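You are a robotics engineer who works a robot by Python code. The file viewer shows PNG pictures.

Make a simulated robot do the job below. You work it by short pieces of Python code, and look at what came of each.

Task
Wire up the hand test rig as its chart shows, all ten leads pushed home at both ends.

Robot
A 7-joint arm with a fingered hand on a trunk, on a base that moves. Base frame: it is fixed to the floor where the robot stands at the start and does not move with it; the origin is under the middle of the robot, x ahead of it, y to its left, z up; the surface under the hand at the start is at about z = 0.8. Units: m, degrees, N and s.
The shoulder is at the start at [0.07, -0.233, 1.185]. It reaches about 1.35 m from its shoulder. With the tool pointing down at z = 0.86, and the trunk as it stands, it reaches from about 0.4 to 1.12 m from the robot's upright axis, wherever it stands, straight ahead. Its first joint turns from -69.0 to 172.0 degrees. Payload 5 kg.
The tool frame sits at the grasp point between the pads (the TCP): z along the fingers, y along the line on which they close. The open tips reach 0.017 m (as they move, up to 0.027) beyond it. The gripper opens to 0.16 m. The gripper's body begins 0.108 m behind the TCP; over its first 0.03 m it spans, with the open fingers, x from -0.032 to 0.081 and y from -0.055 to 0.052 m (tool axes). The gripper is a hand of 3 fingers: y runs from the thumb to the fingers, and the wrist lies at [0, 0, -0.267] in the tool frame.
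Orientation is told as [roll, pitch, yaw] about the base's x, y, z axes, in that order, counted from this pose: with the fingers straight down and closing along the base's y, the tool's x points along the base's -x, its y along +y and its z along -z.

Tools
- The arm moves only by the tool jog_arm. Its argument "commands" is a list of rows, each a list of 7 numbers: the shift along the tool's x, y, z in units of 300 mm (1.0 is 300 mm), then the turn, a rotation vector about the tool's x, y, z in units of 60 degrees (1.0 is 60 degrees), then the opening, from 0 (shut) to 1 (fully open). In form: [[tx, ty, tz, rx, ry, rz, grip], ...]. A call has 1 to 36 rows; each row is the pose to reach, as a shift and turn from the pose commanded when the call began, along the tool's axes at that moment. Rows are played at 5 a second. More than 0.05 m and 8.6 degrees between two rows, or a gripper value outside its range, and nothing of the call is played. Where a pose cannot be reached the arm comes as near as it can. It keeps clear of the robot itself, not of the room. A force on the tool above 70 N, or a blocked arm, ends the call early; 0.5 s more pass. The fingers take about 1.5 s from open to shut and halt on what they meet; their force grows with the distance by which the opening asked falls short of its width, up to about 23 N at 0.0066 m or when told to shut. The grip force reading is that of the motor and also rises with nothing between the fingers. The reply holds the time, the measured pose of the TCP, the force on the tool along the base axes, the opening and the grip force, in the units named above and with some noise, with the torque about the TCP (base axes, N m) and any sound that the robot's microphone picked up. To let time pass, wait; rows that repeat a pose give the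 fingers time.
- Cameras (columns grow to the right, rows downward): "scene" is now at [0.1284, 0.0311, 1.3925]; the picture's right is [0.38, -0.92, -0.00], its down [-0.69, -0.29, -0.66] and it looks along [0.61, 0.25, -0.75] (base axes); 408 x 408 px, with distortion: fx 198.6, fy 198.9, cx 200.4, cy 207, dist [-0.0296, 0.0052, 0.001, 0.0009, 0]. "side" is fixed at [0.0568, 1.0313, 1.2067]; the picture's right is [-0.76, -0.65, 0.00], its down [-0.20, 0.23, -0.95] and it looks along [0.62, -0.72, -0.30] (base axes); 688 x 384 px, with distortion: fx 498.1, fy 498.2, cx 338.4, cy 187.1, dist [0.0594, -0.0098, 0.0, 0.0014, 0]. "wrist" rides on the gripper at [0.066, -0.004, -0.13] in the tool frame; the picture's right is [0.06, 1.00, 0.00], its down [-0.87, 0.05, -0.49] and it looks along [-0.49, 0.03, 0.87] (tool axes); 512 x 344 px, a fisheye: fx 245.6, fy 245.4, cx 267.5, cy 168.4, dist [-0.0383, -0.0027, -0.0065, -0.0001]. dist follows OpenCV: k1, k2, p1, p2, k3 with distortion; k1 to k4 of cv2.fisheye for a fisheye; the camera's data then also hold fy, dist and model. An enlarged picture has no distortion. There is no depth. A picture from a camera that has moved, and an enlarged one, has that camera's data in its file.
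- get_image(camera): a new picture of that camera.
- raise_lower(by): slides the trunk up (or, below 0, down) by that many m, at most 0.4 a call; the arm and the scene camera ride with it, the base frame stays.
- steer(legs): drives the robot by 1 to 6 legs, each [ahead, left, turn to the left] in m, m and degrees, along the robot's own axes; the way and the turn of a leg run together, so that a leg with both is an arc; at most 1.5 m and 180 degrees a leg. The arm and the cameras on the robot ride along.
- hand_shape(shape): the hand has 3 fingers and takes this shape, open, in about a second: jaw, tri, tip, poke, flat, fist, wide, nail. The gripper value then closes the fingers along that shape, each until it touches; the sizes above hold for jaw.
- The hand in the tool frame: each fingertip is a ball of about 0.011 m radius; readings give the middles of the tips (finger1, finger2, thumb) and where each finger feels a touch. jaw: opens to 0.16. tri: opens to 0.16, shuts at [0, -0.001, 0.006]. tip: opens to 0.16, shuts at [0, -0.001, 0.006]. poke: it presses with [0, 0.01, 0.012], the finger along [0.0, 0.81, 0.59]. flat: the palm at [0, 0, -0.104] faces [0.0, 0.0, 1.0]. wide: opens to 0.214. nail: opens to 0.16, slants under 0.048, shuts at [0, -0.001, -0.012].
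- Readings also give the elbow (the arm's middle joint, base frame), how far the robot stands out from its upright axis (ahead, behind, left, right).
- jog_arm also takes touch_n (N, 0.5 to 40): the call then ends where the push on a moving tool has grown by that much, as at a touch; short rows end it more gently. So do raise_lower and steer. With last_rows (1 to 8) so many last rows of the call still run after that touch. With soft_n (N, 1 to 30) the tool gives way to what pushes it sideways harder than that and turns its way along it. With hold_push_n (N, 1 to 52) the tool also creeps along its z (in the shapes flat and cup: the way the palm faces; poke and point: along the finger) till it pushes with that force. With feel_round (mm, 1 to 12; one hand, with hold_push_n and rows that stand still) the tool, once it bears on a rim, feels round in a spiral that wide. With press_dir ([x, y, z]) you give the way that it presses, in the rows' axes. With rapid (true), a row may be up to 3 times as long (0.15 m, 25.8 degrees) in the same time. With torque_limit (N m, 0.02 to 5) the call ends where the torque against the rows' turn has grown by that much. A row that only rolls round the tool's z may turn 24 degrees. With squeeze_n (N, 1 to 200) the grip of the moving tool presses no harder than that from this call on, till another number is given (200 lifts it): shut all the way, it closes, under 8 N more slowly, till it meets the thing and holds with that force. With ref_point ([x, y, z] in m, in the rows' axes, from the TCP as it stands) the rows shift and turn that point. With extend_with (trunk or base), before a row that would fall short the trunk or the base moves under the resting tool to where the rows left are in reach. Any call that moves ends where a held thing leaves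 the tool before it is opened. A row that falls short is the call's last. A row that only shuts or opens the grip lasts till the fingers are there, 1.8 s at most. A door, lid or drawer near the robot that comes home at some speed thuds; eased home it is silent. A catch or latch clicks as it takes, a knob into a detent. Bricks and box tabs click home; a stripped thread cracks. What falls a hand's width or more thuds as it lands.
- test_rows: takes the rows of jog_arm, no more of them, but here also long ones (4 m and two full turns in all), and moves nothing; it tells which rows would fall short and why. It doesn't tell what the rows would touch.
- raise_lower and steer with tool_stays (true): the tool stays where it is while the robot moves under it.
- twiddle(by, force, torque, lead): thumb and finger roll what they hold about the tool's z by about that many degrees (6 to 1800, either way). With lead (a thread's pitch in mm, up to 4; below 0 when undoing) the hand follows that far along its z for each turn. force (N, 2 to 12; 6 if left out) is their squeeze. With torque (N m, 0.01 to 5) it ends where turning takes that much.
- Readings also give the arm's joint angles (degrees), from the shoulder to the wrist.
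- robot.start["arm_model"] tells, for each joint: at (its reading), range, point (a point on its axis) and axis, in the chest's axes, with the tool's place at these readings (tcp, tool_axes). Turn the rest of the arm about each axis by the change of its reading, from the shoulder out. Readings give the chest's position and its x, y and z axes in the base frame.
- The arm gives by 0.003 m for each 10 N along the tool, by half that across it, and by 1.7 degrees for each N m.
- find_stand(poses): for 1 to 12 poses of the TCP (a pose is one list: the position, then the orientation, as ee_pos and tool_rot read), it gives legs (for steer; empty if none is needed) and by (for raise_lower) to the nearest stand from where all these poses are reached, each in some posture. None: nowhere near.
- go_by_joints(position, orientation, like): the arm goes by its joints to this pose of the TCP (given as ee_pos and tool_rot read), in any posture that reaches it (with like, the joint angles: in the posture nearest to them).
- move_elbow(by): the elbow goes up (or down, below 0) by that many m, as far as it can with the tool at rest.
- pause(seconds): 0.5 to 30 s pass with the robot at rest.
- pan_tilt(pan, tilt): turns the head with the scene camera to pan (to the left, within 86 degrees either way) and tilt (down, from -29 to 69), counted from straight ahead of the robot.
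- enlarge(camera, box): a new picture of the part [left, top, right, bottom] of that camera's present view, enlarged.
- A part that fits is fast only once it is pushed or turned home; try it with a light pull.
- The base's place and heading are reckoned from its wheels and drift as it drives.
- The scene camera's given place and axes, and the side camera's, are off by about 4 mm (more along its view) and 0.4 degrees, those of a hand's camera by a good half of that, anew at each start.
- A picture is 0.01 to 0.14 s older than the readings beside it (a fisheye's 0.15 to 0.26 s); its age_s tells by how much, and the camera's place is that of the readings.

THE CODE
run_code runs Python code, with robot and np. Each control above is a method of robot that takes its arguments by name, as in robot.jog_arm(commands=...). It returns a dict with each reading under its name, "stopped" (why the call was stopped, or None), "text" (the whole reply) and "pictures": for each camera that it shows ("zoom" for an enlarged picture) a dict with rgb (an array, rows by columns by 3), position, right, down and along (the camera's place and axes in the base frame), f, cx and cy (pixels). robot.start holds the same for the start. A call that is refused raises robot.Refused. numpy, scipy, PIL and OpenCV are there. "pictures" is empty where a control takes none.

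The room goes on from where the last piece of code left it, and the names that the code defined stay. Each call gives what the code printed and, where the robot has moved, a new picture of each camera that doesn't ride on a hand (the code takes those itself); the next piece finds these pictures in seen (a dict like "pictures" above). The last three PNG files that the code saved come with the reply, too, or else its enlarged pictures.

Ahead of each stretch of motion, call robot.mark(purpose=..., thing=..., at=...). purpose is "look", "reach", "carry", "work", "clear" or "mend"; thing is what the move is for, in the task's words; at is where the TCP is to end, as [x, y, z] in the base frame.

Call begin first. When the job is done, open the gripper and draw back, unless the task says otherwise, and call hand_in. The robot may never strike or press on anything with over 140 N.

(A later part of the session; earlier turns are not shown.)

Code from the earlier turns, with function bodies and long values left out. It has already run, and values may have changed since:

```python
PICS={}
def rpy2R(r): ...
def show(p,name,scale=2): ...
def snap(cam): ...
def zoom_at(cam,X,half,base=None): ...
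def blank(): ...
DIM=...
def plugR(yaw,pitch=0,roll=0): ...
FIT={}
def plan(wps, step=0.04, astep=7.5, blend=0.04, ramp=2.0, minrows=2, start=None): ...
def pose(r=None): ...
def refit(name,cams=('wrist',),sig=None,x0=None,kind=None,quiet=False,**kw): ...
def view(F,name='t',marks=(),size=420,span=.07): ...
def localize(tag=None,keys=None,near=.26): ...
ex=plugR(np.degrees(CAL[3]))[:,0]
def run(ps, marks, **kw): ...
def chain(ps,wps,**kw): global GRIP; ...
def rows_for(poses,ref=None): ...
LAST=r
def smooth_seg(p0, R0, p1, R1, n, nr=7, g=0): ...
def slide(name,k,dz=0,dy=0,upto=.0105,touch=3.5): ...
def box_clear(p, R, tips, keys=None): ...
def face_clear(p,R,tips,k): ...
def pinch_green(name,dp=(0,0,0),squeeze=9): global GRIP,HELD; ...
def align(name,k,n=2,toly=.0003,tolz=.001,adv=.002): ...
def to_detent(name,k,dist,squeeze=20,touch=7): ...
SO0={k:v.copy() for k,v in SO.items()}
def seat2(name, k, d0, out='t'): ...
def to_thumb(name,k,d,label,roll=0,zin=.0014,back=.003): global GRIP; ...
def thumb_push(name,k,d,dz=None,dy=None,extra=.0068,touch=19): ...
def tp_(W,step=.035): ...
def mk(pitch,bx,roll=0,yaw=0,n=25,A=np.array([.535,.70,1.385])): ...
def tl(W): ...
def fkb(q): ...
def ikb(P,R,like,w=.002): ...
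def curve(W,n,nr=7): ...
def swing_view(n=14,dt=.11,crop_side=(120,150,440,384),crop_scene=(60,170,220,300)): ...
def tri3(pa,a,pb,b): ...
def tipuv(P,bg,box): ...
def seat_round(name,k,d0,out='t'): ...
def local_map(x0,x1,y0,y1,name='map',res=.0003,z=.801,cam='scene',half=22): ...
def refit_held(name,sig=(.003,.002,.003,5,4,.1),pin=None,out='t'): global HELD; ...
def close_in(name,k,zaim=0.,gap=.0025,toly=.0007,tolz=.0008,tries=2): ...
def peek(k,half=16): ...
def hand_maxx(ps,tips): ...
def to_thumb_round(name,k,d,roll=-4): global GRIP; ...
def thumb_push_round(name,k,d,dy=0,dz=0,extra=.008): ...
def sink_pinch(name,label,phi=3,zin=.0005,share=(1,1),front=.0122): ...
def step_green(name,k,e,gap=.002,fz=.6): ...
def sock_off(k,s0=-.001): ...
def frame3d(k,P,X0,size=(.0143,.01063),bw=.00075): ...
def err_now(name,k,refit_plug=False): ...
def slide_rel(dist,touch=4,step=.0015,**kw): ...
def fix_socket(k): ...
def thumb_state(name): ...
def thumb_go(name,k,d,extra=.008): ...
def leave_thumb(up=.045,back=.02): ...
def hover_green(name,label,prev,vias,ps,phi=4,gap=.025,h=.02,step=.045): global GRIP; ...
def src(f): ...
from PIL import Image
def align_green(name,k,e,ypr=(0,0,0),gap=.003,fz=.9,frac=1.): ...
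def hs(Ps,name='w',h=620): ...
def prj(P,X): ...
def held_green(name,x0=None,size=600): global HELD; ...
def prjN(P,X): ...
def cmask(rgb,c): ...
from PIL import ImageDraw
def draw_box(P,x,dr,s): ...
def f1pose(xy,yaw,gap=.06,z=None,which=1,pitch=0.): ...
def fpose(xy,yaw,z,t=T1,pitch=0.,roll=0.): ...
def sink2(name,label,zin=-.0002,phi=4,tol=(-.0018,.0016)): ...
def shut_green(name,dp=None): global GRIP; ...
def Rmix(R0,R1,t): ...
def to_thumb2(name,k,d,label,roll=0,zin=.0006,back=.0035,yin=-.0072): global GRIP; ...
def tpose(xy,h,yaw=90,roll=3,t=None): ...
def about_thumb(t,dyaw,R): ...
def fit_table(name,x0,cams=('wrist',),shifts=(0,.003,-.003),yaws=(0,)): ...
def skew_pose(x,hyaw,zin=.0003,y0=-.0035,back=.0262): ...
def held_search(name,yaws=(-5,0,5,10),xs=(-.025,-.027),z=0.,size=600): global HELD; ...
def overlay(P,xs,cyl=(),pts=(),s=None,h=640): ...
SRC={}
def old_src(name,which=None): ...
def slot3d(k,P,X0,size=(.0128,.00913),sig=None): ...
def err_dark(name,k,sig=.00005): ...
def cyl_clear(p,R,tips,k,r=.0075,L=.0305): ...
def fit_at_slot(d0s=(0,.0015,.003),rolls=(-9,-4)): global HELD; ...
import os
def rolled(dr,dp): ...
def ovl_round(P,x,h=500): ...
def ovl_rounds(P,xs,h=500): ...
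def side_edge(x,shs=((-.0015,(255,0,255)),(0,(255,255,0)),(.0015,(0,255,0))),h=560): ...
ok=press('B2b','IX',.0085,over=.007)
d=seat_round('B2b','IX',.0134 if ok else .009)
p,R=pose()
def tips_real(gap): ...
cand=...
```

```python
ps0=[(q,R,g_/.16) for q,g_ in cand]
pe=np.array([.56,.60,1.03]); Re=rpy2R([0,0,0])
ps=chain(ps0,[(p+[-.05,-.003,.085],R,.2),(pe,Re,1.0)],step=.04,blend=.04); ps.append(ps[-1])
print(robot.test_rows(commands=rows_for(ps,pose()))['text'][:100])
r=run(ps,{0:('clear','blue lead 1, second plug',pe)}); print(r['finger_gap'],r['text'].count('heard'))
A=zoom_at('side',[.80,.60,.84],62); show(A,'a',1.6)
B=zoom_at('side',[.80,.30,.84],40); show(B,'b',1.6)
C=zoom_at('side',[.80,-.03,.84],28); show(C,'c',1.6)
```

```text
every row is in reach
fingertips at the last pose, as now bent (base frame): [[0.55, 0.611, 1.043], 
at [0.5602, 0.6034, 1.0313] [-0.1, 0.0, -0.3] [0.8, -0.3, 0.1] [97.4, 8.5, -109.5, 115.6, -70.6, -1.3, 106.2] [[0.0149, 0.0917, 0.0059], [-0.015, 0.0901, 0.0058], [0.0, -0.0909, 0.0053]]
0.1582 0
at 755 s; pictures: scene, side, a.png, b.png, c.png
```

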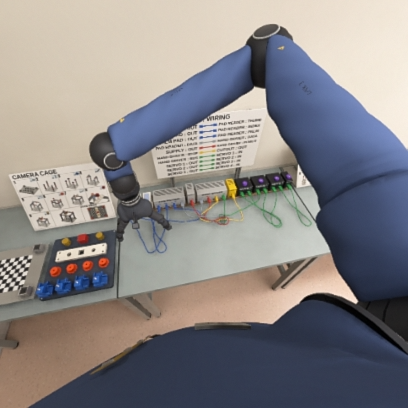

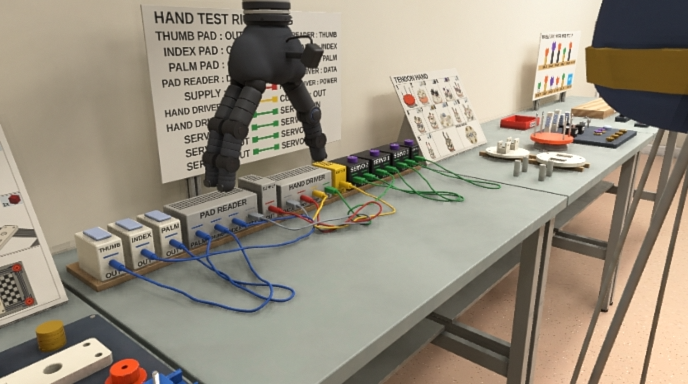

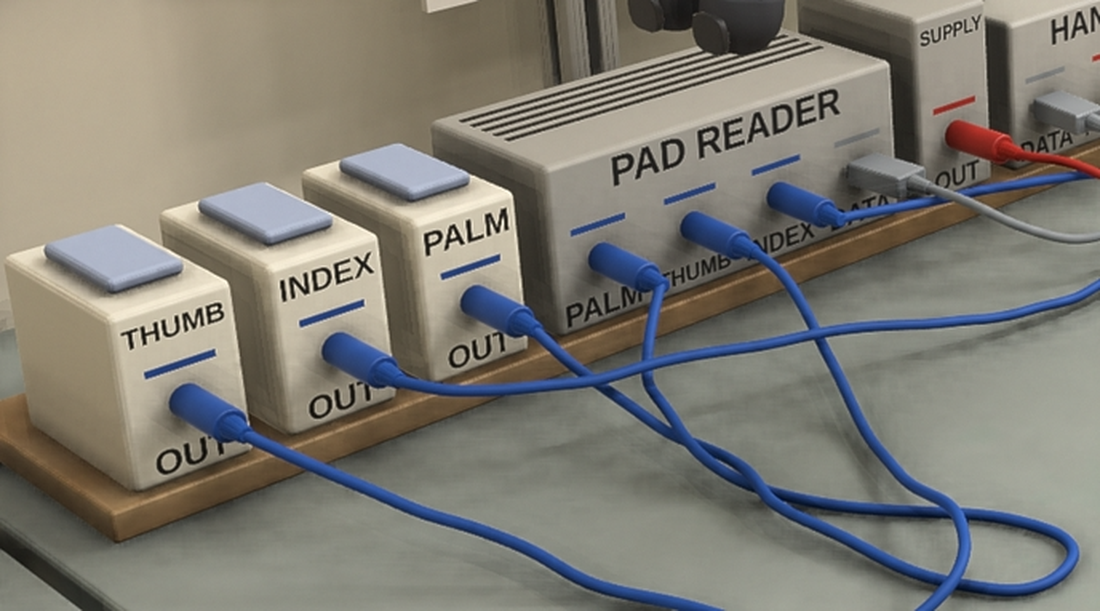

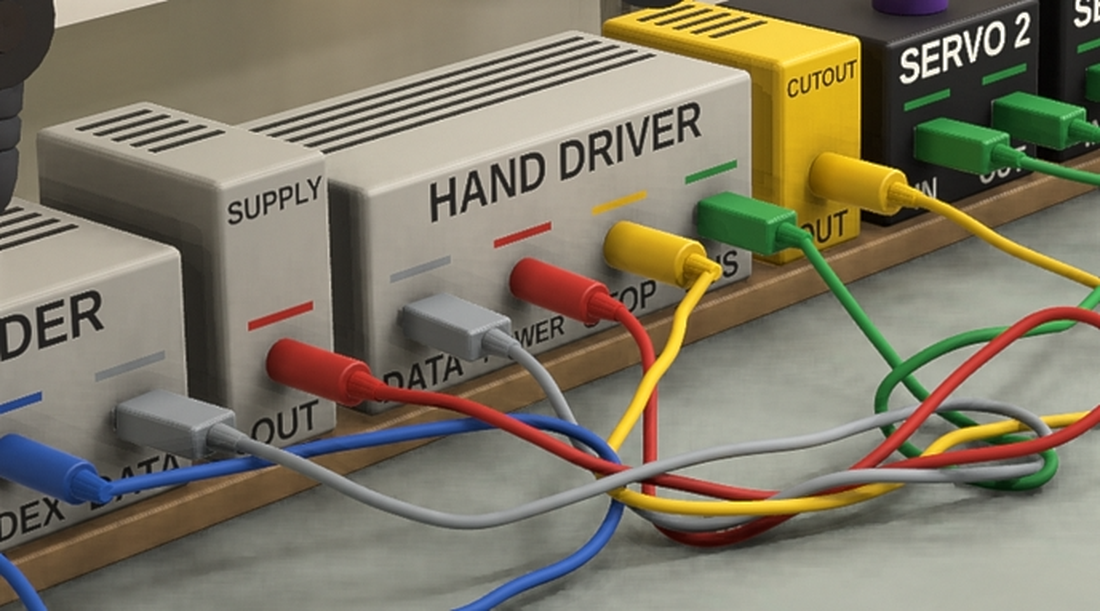

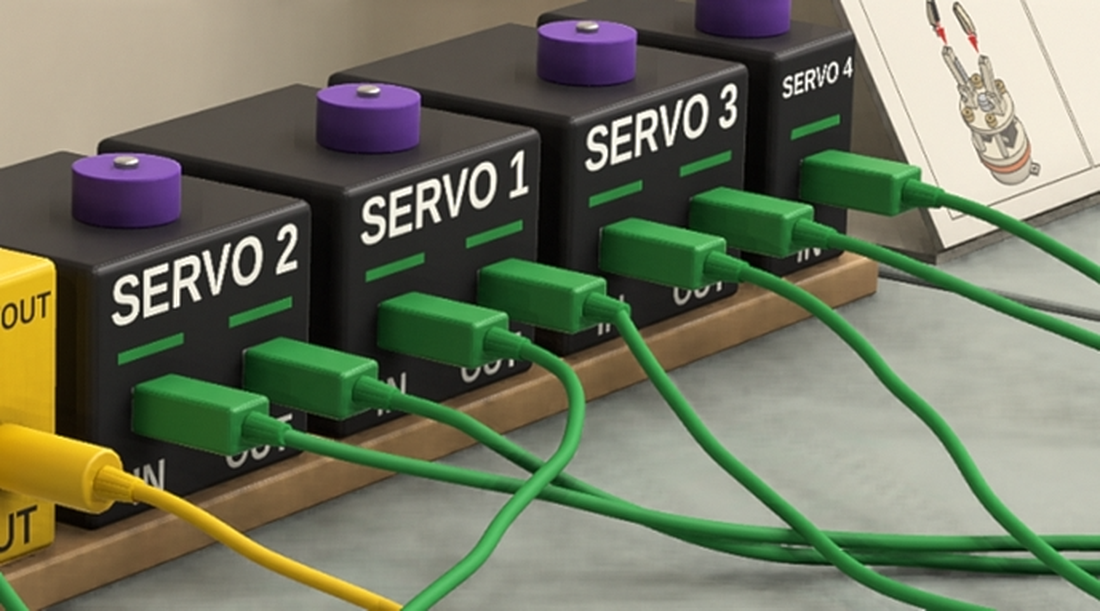

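```python
keys=list(SO0.keys()); print(keys)
base=snap('side'); tiles=[]
for k_ in keys:
    Z=zoom_at('side',SO0[k_]-ex*.006,8,base=base); a=Z['rgb']; h,w=a.shape[:2]; a=a[:,w//2-h//2:w//2+h//2]
    im=Image.fromarray(a).resize((230,230),Image.LANCZOS); ImageDraw.Draw(im).text((4,4),k_,fill=(255,0,255)); tiles.append(np.array(im))
Image.fromarray(np.vstack([np.hstack(tiles[i:i+5]) for i in range(0,20,5)])).save('a.png'); print(os.path.getsize('a.png'))
local_map(.48,.88,-.34,.26,'map',res=.0005); print(os.path.getsize('map.png'))
```

```text
['TH', 'IX', 'PA', 'R_PA', 'R_TH', 'R_IX', 'R_DATA', 'SUP', 'D_DATA', 'D_POW', 'D_STOP', 'D_BUS', 'CUT', 'S2I', 'S2O', 'S1I', 'S1O', 'S3I', 'S3O', 'S4I']
1355960
983536
at 755 s; pictures: a.png, map.png
```

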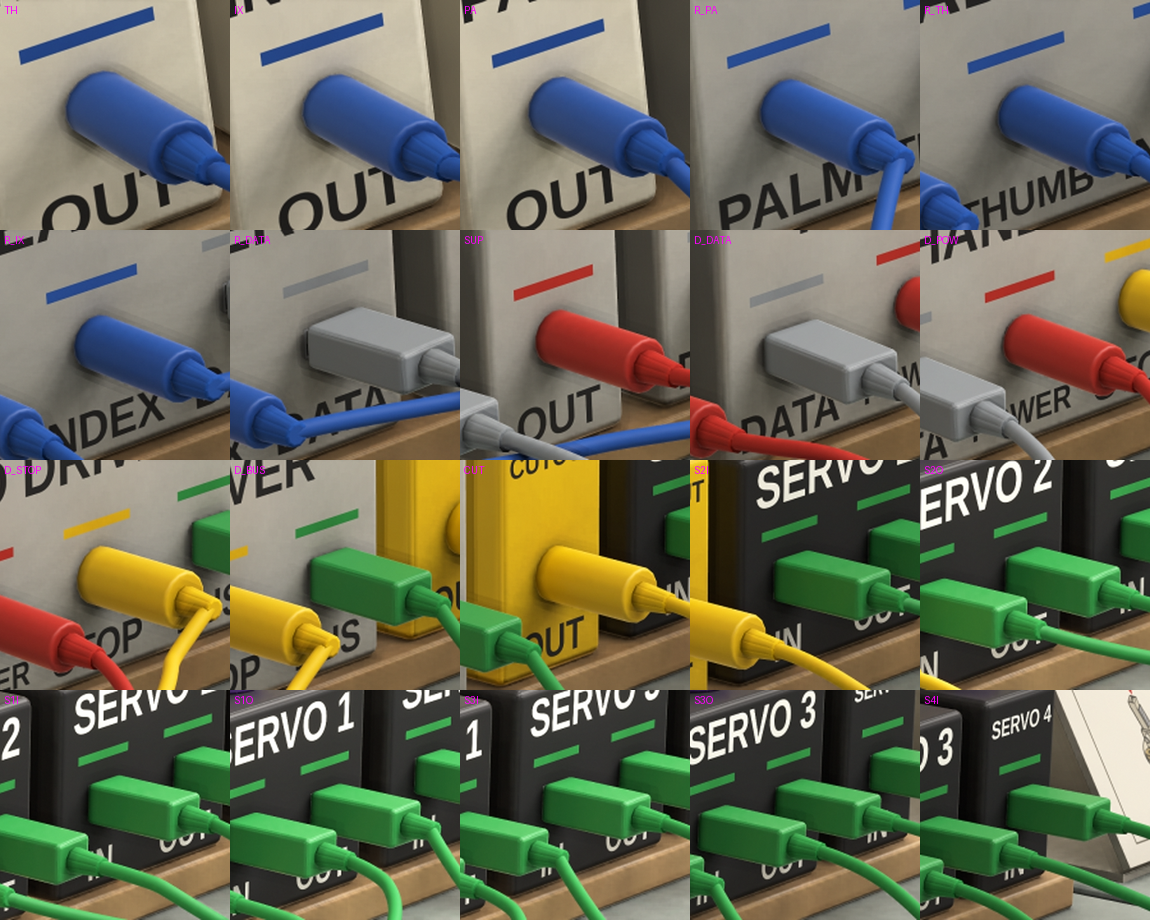

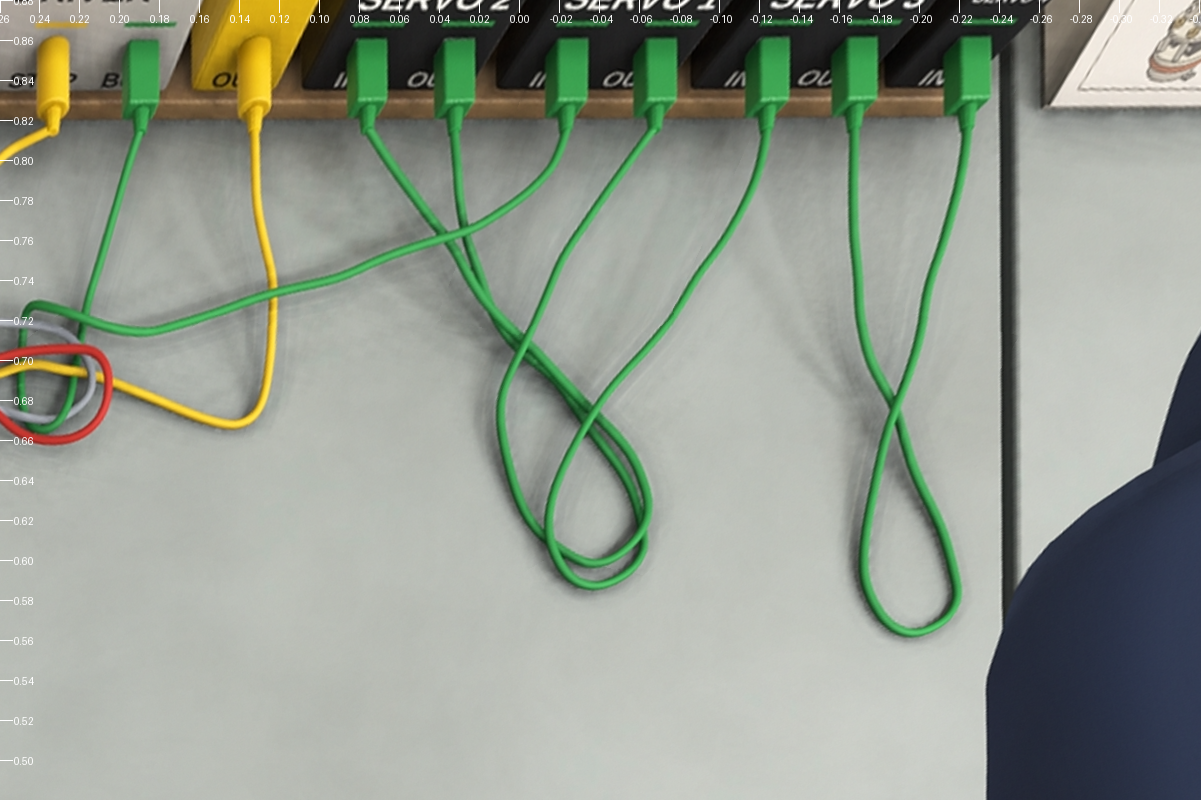

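```python
def tile(cam,X,half,h=480):
    Z=zoom_at(cam,X,half); a=Z['rgb']; H,W=a.shape[:2]; m=min(H,W); a=a[H//2-m//2:H//2+m//2,W//2-m//2:W//2+m//2]
    return np.array(Image.fromarray(a).resize((h,h),Image.LANCZOS))
Image.fromarray(np.hstack([tile('side',SO0[k_]-ex*.012,10,560) for k_ in ('R_DATA','D_DATA')])).save('a.png')
Image.fromarray(np.hstack([tile('wrist',SO0[k_]-ex*.012,14,560) for k_ in ('R_DATA','D_DATA')])).save('b.png')
Image.fromarray(np.hstack([tile('scene',SO0[k_]-ex*.012,7,560) for k_ in ('R_DATA','D_DATA')])).save('c.png')
```

```text
at 755 s; pictures: a.png, b.png, c.png
```

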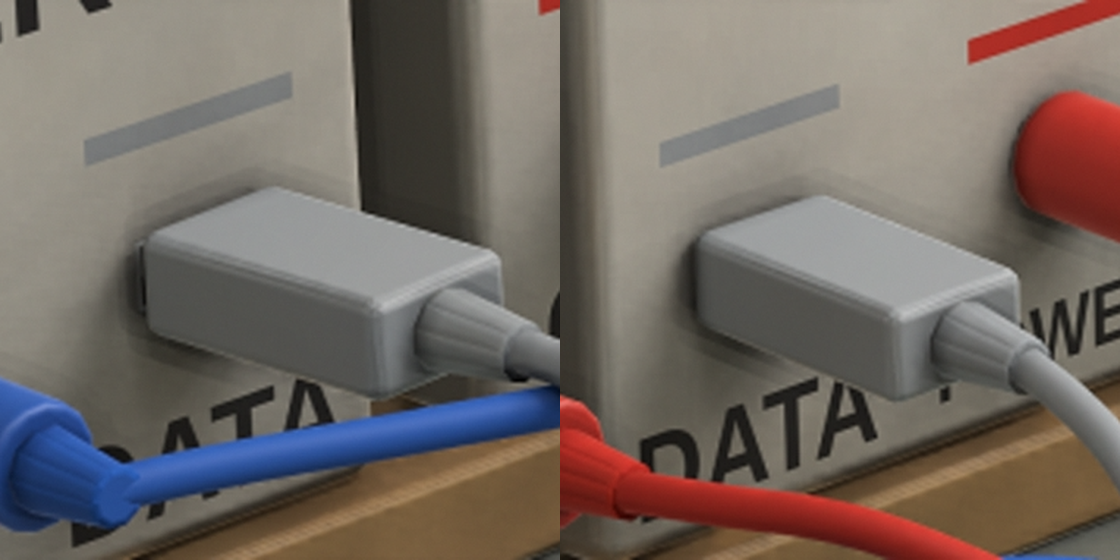

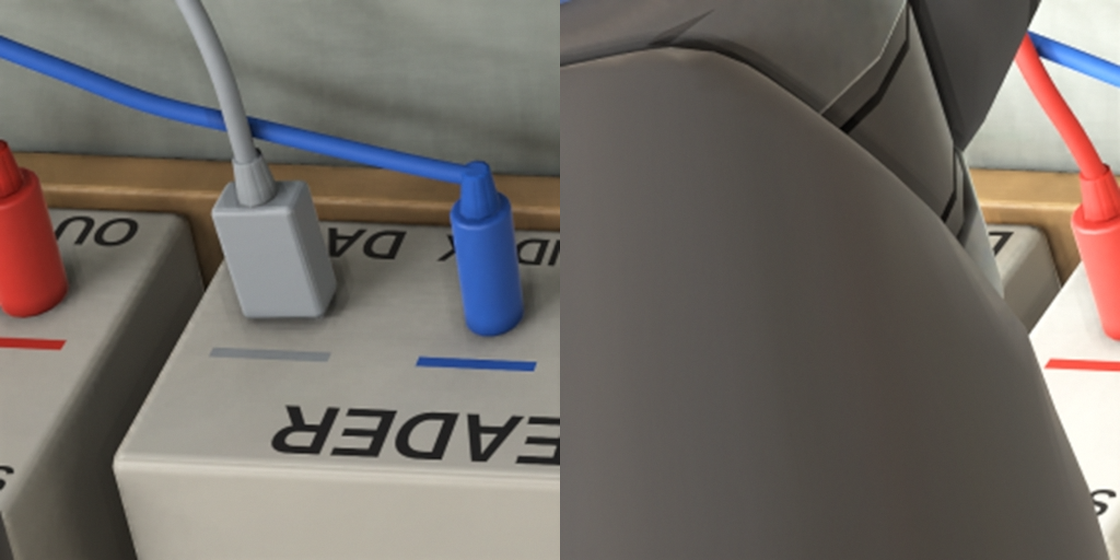

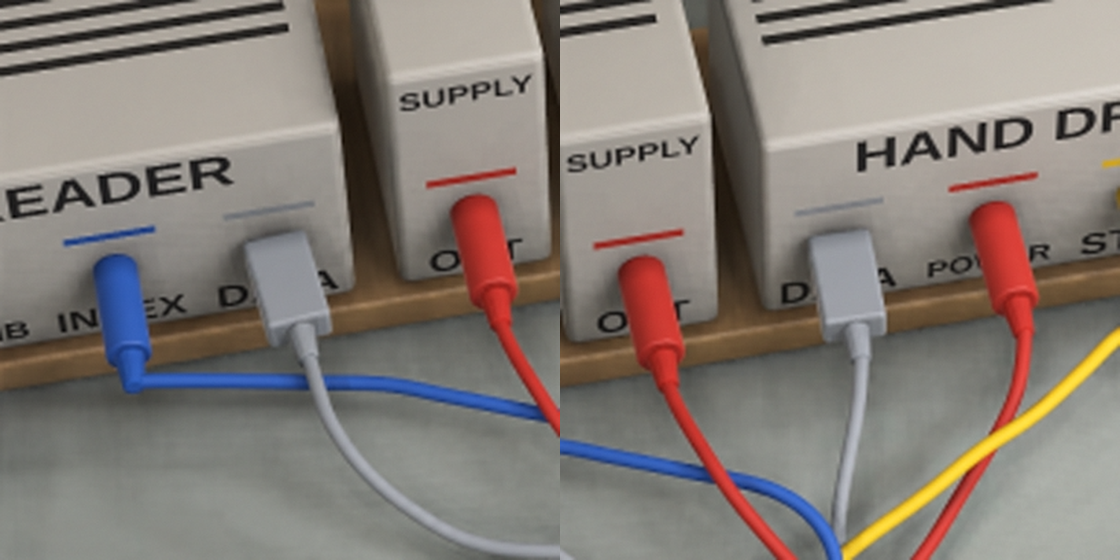

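```python
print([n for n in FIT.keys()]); print(old_src('kind_of')); print(old_src('refit'))
def draw_e(P,x,h=560,col=(255,0,255)):
    im=Image.fromarray(P['rgb']); s=h/im.height; im=im.resize((int(im.width*s),h),Image.LANCZOS); dr=ImageDraw.Draw(im); D=DIM['e']; Rp=plugR(*x[3:])
    V=np.array([[a,b*D['w']/2,c*D['h']/2] for a in (0,-D['L']) for b in (-1,1) for c in (-1,1)]); U=(prjN(P,x[:3]+V@Rp.T)+.5)*s
    for i in range(8):
        for j in range(i):
            if bin(i^j).count('1')==1: dr.line([tuple(U[i]),tuple(U[j])],fill=col)
    a=np.array(im); W=a.shape[1]; return a[:,W//2-h//2:W//2+h//2]
Zs={k_:zoom_at('side',SO0[k_]-ex*.014,10) for k_ in ('R_DATA','D_DATA')}
Image.fromarray(np.hstack([draw_e(Zs[k_],np.r_[SO0[k_],.3,0,0]) for k_ in Zs])).save('a.png')
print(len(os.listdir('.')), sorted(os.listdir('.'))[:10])
```

```text
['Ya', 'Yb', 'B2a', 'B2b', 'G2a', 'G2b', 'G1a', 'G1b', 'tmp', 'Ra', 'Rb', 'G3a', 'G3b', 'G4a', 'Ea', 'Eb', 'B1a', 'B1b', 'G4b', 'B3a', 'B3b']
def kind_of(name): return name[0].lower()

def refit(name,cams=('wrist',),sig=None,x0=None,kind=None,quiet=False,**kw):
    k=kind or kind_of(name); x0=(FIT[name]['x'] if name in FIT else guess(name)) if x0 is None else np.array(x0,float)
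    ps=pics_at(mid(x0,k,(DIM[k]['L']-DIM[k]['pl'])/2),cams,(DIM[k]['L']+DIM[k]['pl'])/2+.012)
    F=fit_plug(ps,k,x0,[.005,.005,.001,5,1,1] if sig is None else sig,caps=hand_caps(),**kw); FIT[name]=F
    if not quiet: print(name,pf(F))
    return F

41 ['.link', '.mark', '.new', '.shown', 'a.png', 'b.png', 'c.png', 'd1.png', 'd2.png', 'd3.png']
at 755 s; pictures: a.png
```

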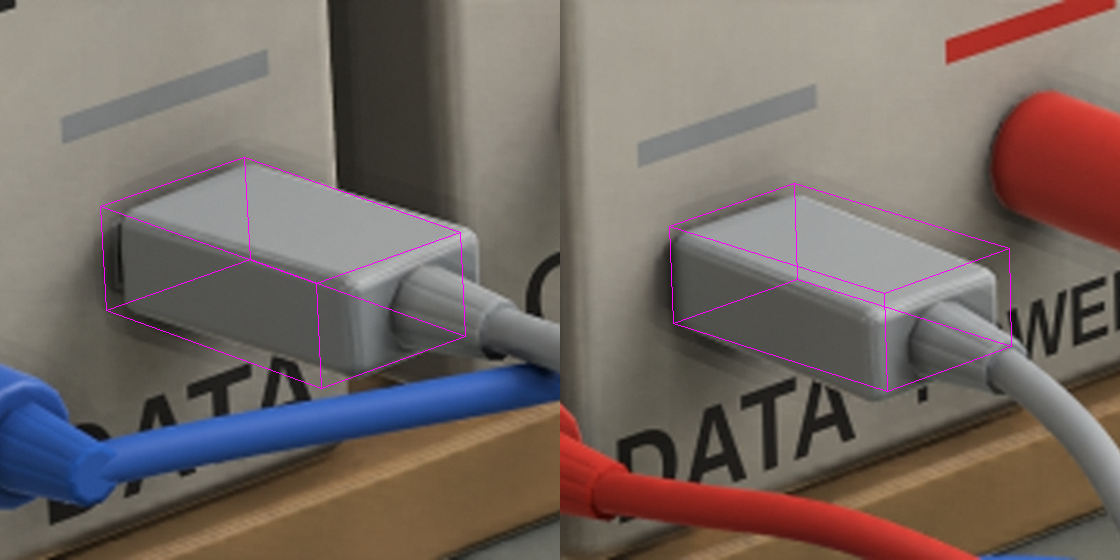

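```python
for n in ('Ea','Eb'): print(n,FIT[n]['x'],FIT[n].keys())
print(SO0['R_DATA'],SO0['D_DATA'])
OLDE={n:FIT[n] for n in ('Ea','Eb')}
localize(near=.4)
for k_,cams in (('R_DATA',('side','scene','wrist')),('R_DATA',('side','scene')),('D_DATA',('side','scene'))):
    for y0 in (0,4):
        F=refit('tmp',cams,kind='e',x0=np.r_[SO0[k_]-ex*.0005,y0,1,0],sig=(.002,.001,.001,5,3,3),rngs=(1.2,1,.8,.6,.5),quiet=True,pin=())
        print(k_,cams,(F['x'][:3]-SO0[k_])*1e3,F['x'][3:],round(F['rms'],2),F['n'])
    if len(cams)==3: view(F,'t',size=450)
```

```text
Ea [0.8207 0.4352 0.8391 0.     0.     0.    ] dict_keys(['x', 'sd', 'C', 'n', 'rms', 'dims', 'pl', 'E', 'kind', 'ps'])
Eb [ 0.8243  0.3269  0.8384  3.6921  1.8305 -2.1115] dict_keys(['x', 'sd', 'C', 'n', 'rms', 'dims', 'pl', 'E', 'kind', 'ps'])
[0.8245 0.4353 0.8391] [0.825  0.3272 0.8389]
no sockets seen
R_DATA ('side', 'scene', 'wrist') [-1.6688 -0.3131  0.0676] [ 3.6682 -0.3866  0.7946] 0.5 [(0, 0, 113), (1, 0, 106), (2, 0, 104)]
R_DATA ('side', 'scene', 'wrist') [-1.6225 -0.3522  0.0423] [ 3.596  -0.4538  0.8396] 0.51 [(0, 0, 114), (1, 0, 106), (2, 0, 104)]
Traceback (most recent call last):
  File "code450", line 9, in <module>
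    if len(cams)==3: view(F,'t',size=450)
                     ~~~~^^^^^^^^^^^^^^^^
  File "code448", line 2, in tile
    Z=zoom_at(cam,X,half); a=Z['rgb']; H,W=a.shape[:2]; m=min(H,W); a=a[H//2-m//2:H//2+m//2,W//2-m//2:W//2+m//2]
Refused: Expecting ',' delimiter: line 1 column 200001 (char 200000)
at 755 s; pictures: 7394_zoom.png, 7396_zoom.png, 7398_zoom.png
```

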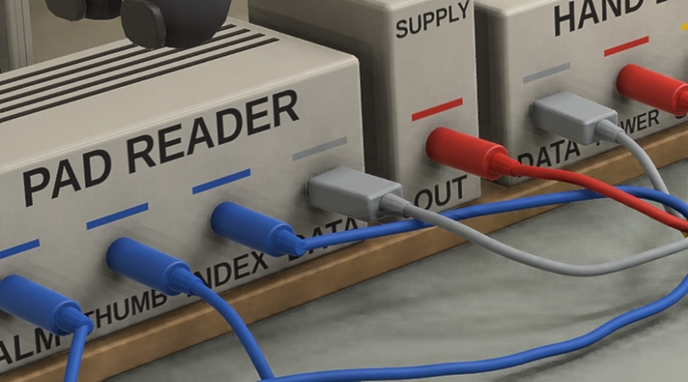

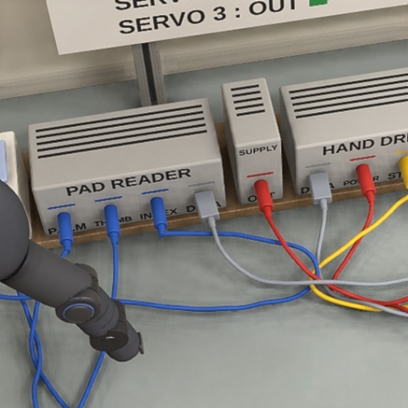

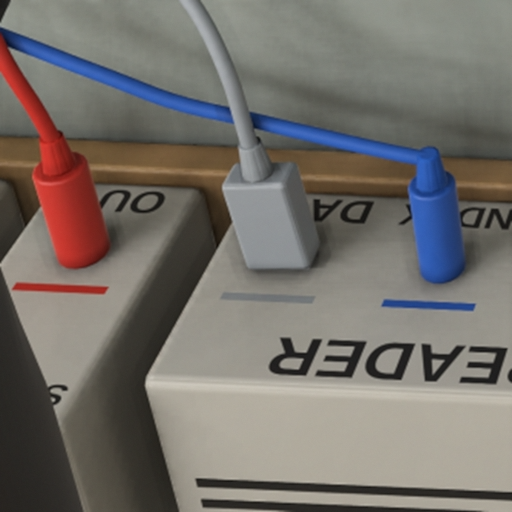

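```python
ctile=tile
s_=old_src('tile',0); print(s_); exec(s_)
S_=SRC if isinstance(SRC,str) else None
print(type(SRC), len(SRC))
txt=S_ if S_ else '\n'.join(map(str,SRC.values() if isinstance(SRC,dict) else SRC))
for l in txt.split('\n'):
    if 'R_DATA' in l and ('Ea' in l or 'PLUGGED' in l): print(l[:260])
ps_=OLDE['Ea']['ps']; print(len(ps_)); hs(ps_,'a',500)
```

```text
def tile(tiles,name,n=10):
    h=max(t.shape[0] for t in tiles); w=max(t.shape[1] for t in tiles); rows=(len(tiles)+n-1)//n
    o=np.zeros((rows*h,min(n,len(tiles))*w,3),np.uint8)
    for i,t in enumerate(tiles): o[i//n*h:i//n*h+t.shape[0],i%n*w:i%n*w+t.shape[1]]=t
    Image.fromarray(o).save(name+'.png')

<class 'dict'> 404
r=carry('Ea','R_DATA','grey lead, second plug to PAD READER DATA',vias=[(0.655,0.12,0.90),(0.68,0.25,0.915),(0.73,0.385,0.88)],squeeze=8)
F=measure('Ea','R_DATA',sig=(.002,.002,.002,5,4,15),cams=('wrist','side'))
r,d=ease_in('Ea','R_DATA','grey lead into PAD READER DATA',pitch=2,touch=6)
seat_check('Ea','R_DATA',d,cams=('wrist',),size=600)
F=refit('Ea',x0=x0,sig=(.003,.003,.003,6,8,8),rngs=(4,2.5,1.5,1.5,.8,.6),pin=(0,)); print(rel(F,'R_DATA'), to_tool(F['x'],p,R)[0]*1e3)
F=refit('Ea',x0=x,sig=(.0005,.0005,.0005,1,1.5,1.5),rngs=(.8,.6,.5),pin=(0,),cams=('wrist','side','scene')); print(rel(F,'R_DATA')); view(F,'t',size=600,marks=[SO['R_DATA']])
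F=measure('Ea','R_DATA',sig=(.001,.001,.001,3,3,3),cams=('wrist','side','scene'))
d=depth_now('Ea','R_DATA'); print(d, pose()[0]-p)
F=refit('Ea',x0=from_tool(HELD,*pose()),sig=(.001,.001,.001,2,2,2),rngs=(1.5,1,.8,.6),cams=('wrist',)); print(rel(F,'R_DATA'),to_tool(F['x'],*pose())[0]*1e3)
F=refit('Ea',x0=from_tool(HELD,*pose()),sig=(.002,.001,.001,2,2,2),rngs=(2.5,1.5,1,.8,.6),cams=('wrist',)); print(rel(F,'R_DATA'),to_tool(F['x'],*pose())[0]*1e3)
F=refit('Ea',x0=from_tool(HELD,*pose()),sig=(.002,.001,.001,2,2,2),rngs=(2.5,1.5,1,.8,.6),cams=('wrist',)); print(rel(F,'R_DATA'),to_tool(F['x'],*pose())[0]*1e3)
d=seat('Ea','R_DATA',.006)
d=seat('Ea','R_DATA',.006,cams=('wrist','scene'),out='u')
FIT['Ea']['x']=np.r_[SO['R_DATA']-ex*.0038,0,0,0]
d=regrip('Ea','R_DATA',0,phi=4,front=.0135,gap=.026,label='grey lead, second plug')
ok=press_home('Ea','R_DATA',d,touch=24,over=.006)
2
at 755 s; pictures: a.png
```

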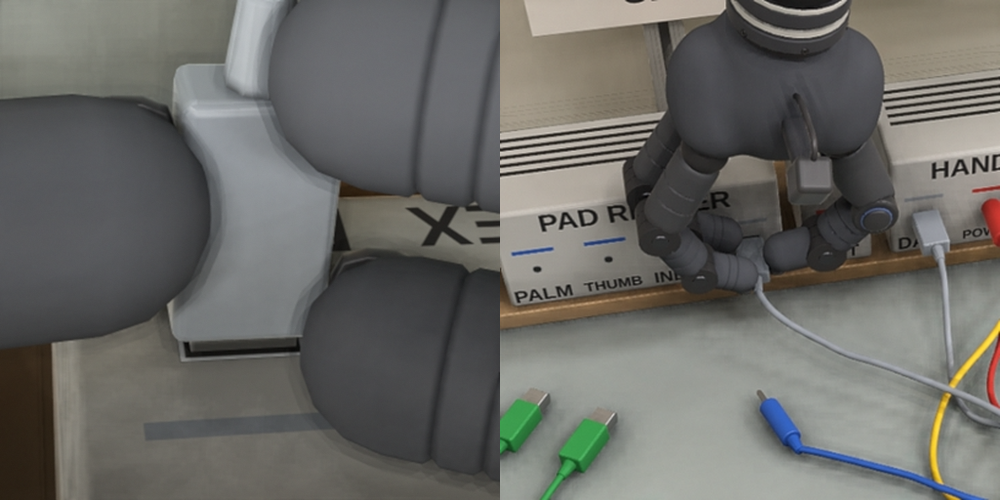

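```python
ks=list(SRC.keys()); i=[j for j,k_ in enumerate(ks) if "press_home('Ea','R_DATA'" in str(SRC[k_])]
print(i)
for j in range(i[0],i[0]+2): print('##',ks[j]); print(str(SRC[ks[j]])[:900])
print(old_src('press_home'))
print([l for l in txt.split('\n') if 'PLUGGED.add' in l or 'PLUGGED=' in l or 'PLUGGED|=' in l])
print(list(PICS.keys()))
for n,F in FIT.items():
    for P in F.get('ps',[]):
        try:
            u=prjN(P,(SO0['R_DATA']-ex*.01)[None])[0]; H,W=P['rgb'].shape[:2]
            if 0<u[0]<W and 0<u[1]<H: print(n,P['position'],u)
        except Exception as e: pass
blank()
```

```text
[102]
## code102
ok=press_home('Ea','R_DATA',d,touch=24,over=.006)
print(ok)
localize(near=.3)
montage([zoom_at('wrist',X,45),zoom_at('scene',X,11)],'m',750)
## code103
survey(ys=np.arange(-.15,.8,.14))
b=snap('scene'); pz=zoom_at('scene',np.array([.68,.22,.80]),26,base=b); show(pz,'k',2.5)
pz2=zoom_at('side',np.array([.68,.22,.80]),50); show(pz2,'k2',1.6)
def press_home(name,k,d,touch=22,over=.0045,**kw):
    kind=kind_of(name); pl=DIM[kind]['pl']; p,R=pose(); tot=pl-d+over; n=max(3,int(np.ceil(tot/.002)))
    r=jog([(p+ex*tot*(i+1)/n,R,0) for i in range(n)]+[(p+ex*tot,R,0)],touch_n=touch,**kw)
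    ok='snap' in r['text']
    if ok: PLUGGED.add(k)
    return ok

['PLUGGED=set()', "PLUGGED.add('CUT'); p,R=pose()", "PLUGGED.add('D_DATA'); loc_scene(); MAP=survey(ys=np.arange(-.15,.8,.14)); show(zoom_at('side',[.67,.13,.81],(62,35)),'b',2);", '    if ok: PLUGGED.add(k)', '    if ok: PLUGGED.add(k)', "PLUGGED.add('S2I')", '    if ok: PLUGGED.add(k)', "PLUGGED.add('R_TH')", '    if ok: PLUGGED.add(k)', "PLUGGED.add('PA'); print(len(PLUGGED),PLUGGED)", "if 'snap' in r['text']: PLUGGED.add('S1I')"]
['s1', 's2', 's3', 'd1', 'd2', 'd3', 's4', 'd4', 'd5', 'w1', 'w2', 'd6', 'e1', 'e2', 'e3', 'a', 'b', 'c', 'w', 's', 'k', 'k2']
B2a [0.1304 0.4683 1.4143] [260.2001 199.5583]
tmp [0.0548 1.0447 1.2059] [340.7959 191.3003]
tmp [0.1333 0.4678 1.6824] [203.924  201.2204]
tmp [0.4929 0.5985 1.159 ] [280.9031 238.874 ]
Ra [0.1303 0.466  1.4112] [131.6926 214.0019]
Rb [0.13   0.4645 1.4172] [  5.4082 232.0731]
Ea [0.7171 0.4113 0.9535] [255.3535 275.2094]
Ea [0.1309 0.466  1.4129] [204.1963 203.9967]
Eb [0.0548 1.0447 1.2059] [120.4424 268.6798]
at 755 s; pictures: z.png
```

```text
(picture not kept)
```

```python
cands=[('B2a',P) for P in FIT['B2a']['ps']]+[(n,P) for n,P in PICS.items()]
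out=[]
for n,P in cands:
    try:
        u=prjN(P,(SO0['R_DATA']-ex*.014)[None])[0]; H,W=P['rgb'].shape[:2]
        if 10<u[0]<W-10 and 10<u[1]<H-10:
            u2=prjN(P,(SO0['R_DATA']-ex*.014+[0,.01,0])[None])[0]; print(n,P['position'],u,np.linalg.norm(u2-u)); out.append((n,P,u,np.linalg.norm(u2-u)))
    except Exception as e: print(n,e)
T=[]
for n,P,u,sc in out:
    if sc>4:
        hf=int(sc*3.2); im=Image.fromarray(P['rgb']).crop((int(u[0])-hf,int(u[1])-hf,int(u[0])+hf,int(u[1])+hf)).resize((330,330),Image.LANCZOS); ImageDraw.Draw(im).text((4,4),n,fill=(255,0,255)); T.append(np.array(im))
tile(T[:8],'a',4)
```

```text
B2a [0.1304 0.4683 1.4143] [260.931  203.0851] 13.674449476139102
s1 [0.1284 0.0311 1.3925] [341.0391 242.6413] 11.535706307442409
d2 [0.0568 1.0313 1.2067] [366.154  232.4607] 21.042346917921485
w1 [0.3518 0.41   1.2086] [372.3684 461.3944] 17.600072071052843
a [0.0548 1.0447 1.2059] [550.9712 109.6148] 12.49724895405518
b [0.0548 1.0447 1.2059] [104.5369 265.1354] 19.29065854300376
at 755 s; pictures: a.png
```

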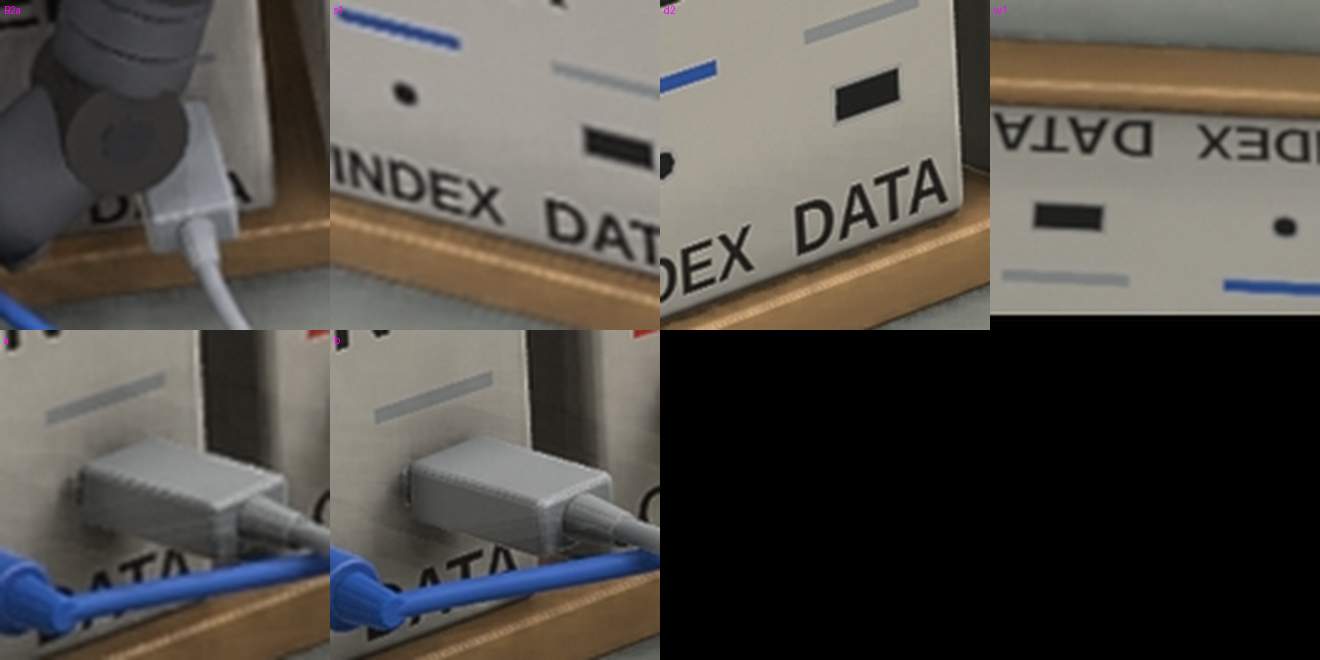

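```python
KK={'TH':'b','IX':'b','PA':'b','R_PA':'b','R_TH':'b','R_IX':'b','R_DATA':'e','SUP':'r','D_DATA':'e','D_POW':'r','D_STOP':'y','CUT':'y'}
RES={}
for k_ in keys:
    kd=KK.get(k_,'g')
    cams=('side','wrist') if k_ in('TH','IX','PA') else ('side','scene','wrist') if k_ in ('R_PA','R_TH','R_IX','R_DATA','SUP') else ('side','scene')
    try:
        F=refit('tmp',cams,kind=kd,x0=np.r_[SO0[k_]-ex*.0005,0,0,0],sig=(.002,.0006,.0006,4,3,.1 if DIM[kd]['rd'] else 3),rngs=(1.2,1,.8,.6,.5),quiet=True,pin=())
        RES[k_]=F; print('%-7s'%k_,np.round((F['x'][:3]-SO0[k_])*1e3,1),np.round(F['x'][3:],1),round(F['rms'],2),[n[2] for n in F['n']])
    except Exception as e: print(k_,'ERR',e)
blank()
```

```text
TH      [ 2.5 -0.7 -0.6] [ 0.9  0.4 -0. ] 0.44 [108, 75]
IX      [ 2.3 -0.7 -0.6] [1.1 0.6 0. ] 0.43 [106, 68]
PA      [ 2.  -0.5 -0.4] [ 0.3 -0.  -0. ] 0.34 [108, 75]
R_PA    [ 1.5 -0.2 -0.2] [ 0.2  0.9 -0. ] 0.4 [99, 99, 71]
R_TH    [ 1.2 -0.1 -0.1] [-0.2  0.7  0. ] 0.35 [106, 94, 73]
R_IX    [0.8 0.2 0.2] [ 0.2  0.3 -0. ] 0.35 [106, 49, 75]
R_DATA  [-1.6 -0.4  0. ] [ 3.5 -0.6  0.9] 0.5 [112, 105, 104]
SUP     [0.2 1.  0.6] [2.3 0.8 0. ] 0.39 [110, 95, 61]
D_DATA  [-0.3 -0.5 -0.6] [-4.4  1.2 -0.2] 0.45 [110, 115]
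D_POW   [0.3 0.9 0.2] [2.4 4.3 0. ] 0.28 [110, 101]
D_STOP  [ 0.8  0.4 -0.1] [ 0.2  0.4 -0. ] 0.3 [99, 70]
D_BUS   [ 0.2  0.6 -0.2] [1.5 0.5 0.2] 0.5 [77, 109]
CUT     [-0.3 -0.   0. ] [ 0.1 -0.2 -0. ] 0.2 [15]
S2I     [-0.4  0.4 -0.2] [ 1.5  0.1 -1.9] 0.43 [13, 46]
S2O     [ 0.   0.3 -0.7] [ 2.6  2.2 -4.1] 0.25 [6, 67]
S1I     [-0.8  0.2 -0.2] [-0.9 -0.1  0.5] 0.4 [17, 50]
S1O     [-1.   0.5 -0.3] [ 0.6 -1.3 -0.3] 0.26 [5, 62]
S3I     [-1.   0.4 -0.1] [ 0.  -0.3 -2.2] 0.39 [16, 59]
S3O     [-1.5  0.9 -0.5] [-0.1 -2.9  0. ] 0.44 [7, 53]
S4I     [ 0.4  0.  -0.2] [ 1.7 -0.2  2. ] 0.48 [66, 67]
at 755 s; pictures: z.png
```

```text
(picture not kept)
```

```python
G=['D_BUS','S2I','S2O','S1I','S1O','S3I','S3O','S4I']
def ctile2(cam,X,half,crop,h=300,lab='',gain=1.):
    Z=zoom_at(cam,X,half); u=prjN(Z,np.array(X)[None])[0]; u2=prjN(Z,np.array(X)[None]+[0,0,.001])[0]; sc=np.linalg.norm(u2-u); hf=crop*sc
    im=Image.fromarray(np.clip(Z['rgb']*gain,0,255).astype('uint8')).transform((h,h),Image.EXTENT,(u[0]-hf,u[1]-hf,u[0]+hf,u[1]+hf),Image.BICUBIC); ImageDraw.Draw(im).text((4,4),lab,fill=(255,0,255)); return np.array(im)
tile([ctile2('side',SO0[k_]+[0,.006,.002],6,14,lab=k_,gain=1.2) for k_ in G],'a',4)
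tile([ctile2('scene',SO0[k_]+[-.006,0,.003],5,38,lab=k_,gain=1.2) for k_ in G],'b',4)
```

```text
at 755 s; pictures: a.png, b.png
```

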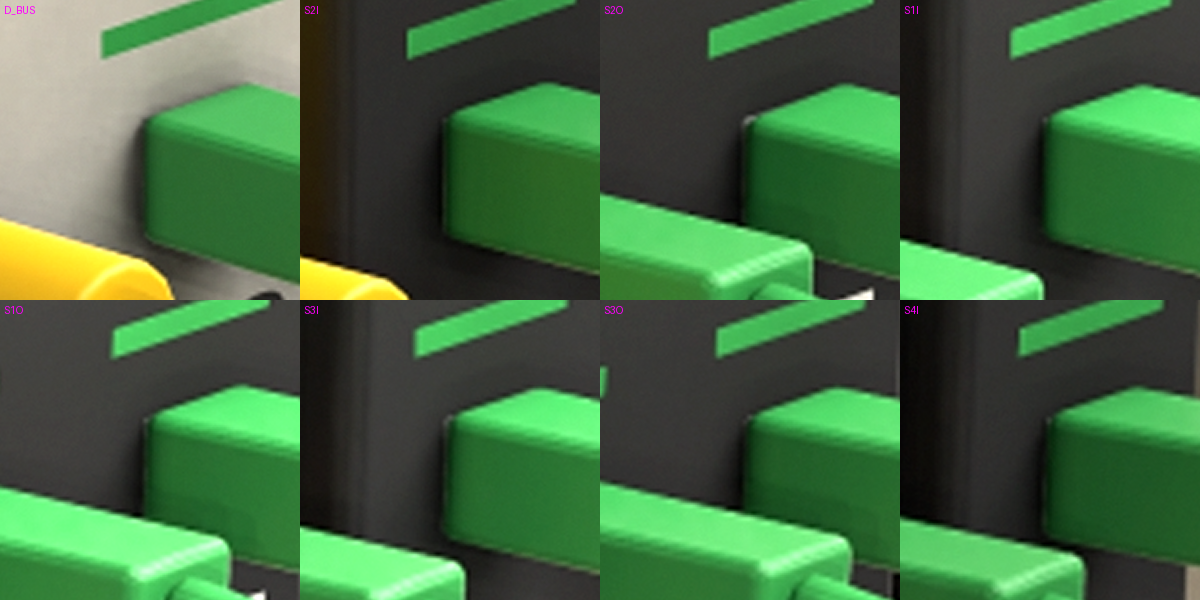

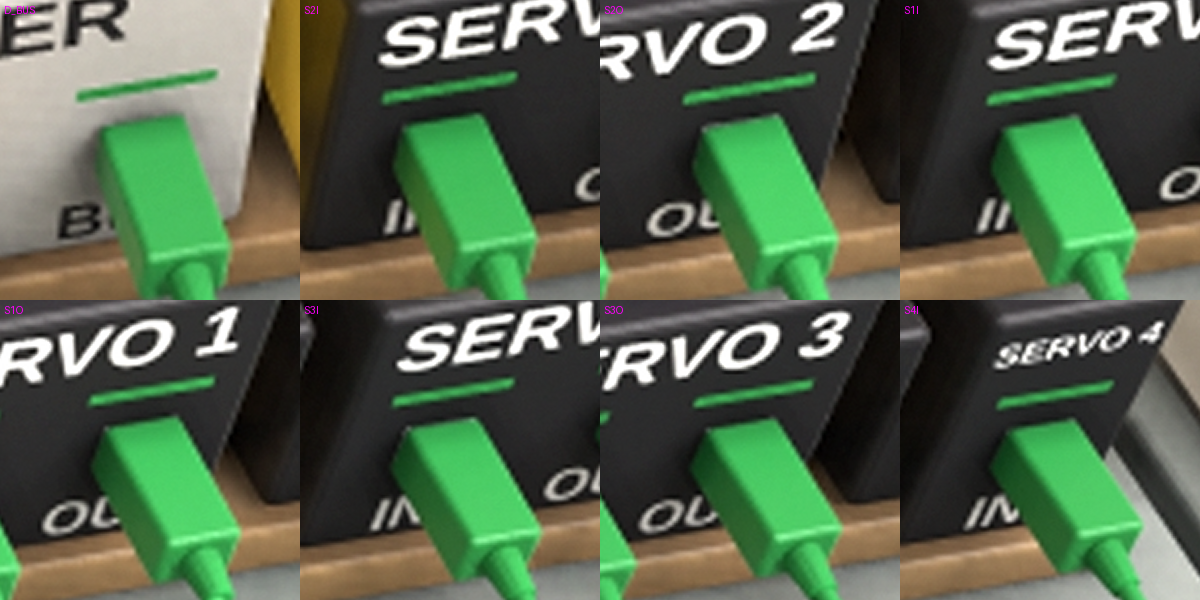

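```python
def ctile3(k_,h=280,crop=15):
    kd=KK[k_]; D=DIM[kd]; X=SO0[k_]+[-.002,.001,.003]; Z=zoom_at('side',X,7); u=prjN(Z,X[None])[0]; sc=np.linalg.norm(prjN(Z,X[None]+[0,0,.001])[0]-u); hf=crop*sc
    im=Image.fromarray(Z['rgb']).transform((h,h),Image.EXTENT,(u[0]+.5-hf,u[1]+.5-hf,u[0]+.5+hf,u[1]+.5+hf),Image.BICUBIC); dr=ImageDraw.Draw(im); dr.text((4,4),k_,fill=(255,0,255))
    f=lambda Xs:[tuple(v) for v in (prjN(Z,np.array(Xs))-u+hf)*h/(2*hf)]
    a=np.linspace(0,2*np.pi,40)
    if D['rd']: dr.line(f(SO0[k_]+np.c_[0*a,np.cos(a),np.sin(a)]*D['w']/2),fill=(255,0,255))
    else: dr.line(f(SO0[k_]+np.array([[0,1,1],[0,1,-1],[0,-1,-1],[0,-1,1],[0,1,1]])*[0,D['w']/2,D['h']/2]),fill=(255,0,255))
    return np.array(im)
tile([ctile3(k_) for k_ in KK],'a',4)
```

```text
at 755 s; pictures: a.png
```

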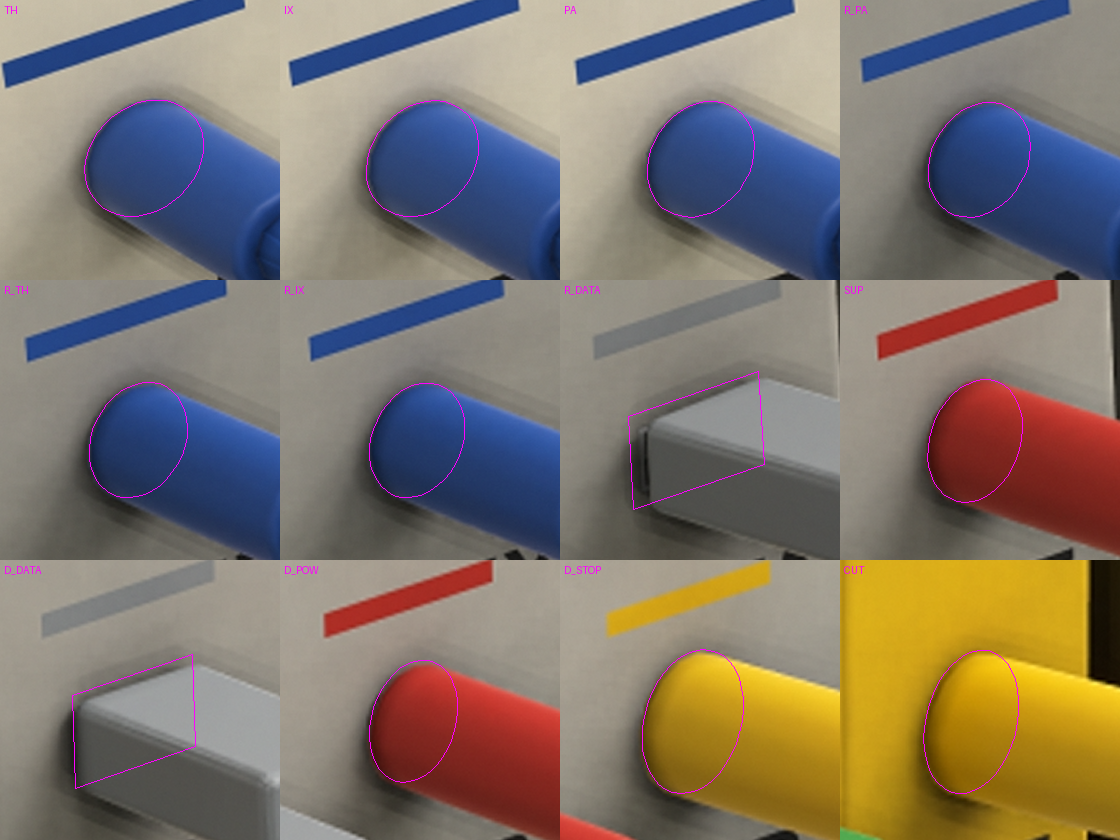

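```python
k='R_DATA'; xe=RES[k]['x'].copy(); xe[0]+=.0003
rear=xe[:3]-plugR(*xe[3:])[:,0]*DIM['e']['L']
Rg=plugR(.3,0,3); pg=rear-Rg@[-.0105,-.0062,.0005]; g=.012/.16
print(rear,pg,[box_clear(pg+ex*s_,Rg,tips_real(.012),['R_IX','SUP']) for s_ in (0,.004,.008)],face_clear(pg+ex*.008,Rg,tips_real(.012),k))
ph=pg+[-.003,0,.012]
ps=plan([(pg+[-.05,.02,.09],Rg,g),(pg+[-.008,0,.035],Rg,g),(ph,Rg,g)],step=.04,blend=.04); ps.append(ps[-1])
print(robot.test_rows(commands=rows_for(ps,pose()))['text'][:30])
r=run(ps,{0:('mend','grey lead, plug in PAD READER DATA',pg+ex*.005)})
F=refit('tmp',('wrist',),kind='e',x0=xe,sig=(.003,.003,.001,3,1,1),rngs=(4,3,2,1.5,1,.8,.6),quiet=True,pin=()); print(F['x'],F['rms'],F['n']); view(F,'t',size=600)
Q=zoom_at('side',SO0[k]-ex*.03+[0,0,.008],18); show(Q,'s',1.3)
```

```text
[0.7936 0.4331 0.8394] [0.804  0.4393 0.8392] [{'R_IX': 0.3, 'SUP': 6.3}, {'R_IX': -0.6, 'SUP': 6.3}, {'R_IX': -0.7, 'SUP': 6.3}] -14.5
would fall short: row 10, 11, 
!! ['out of reach, approached as far as the arm can: row 10 (row 10: joint 3 at its end (1 is at the shoulder); short by 0.011 m and 7.0 degrees)'] [0.3, -0.5, -0.1]
at [0.6231, 0.5557, 0.9997] [0.7, 58.7, 1.7] [0.3, -0.5, -0.1] [95.4, -8.7, -144.3, 66.9, -72.8, 80.7, 52.6] [[0.0152, 0.0629, 0.0061], [-0.0161, 0.0631, 0.0064], [-0.0011, -0.0647, 0.0052]]
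[ 0.8232  0.4349  0.8391  3.5325 -0.581   0.864 ] 9 []
at 758 s; pictures: scene, side, t.png, s.png
```

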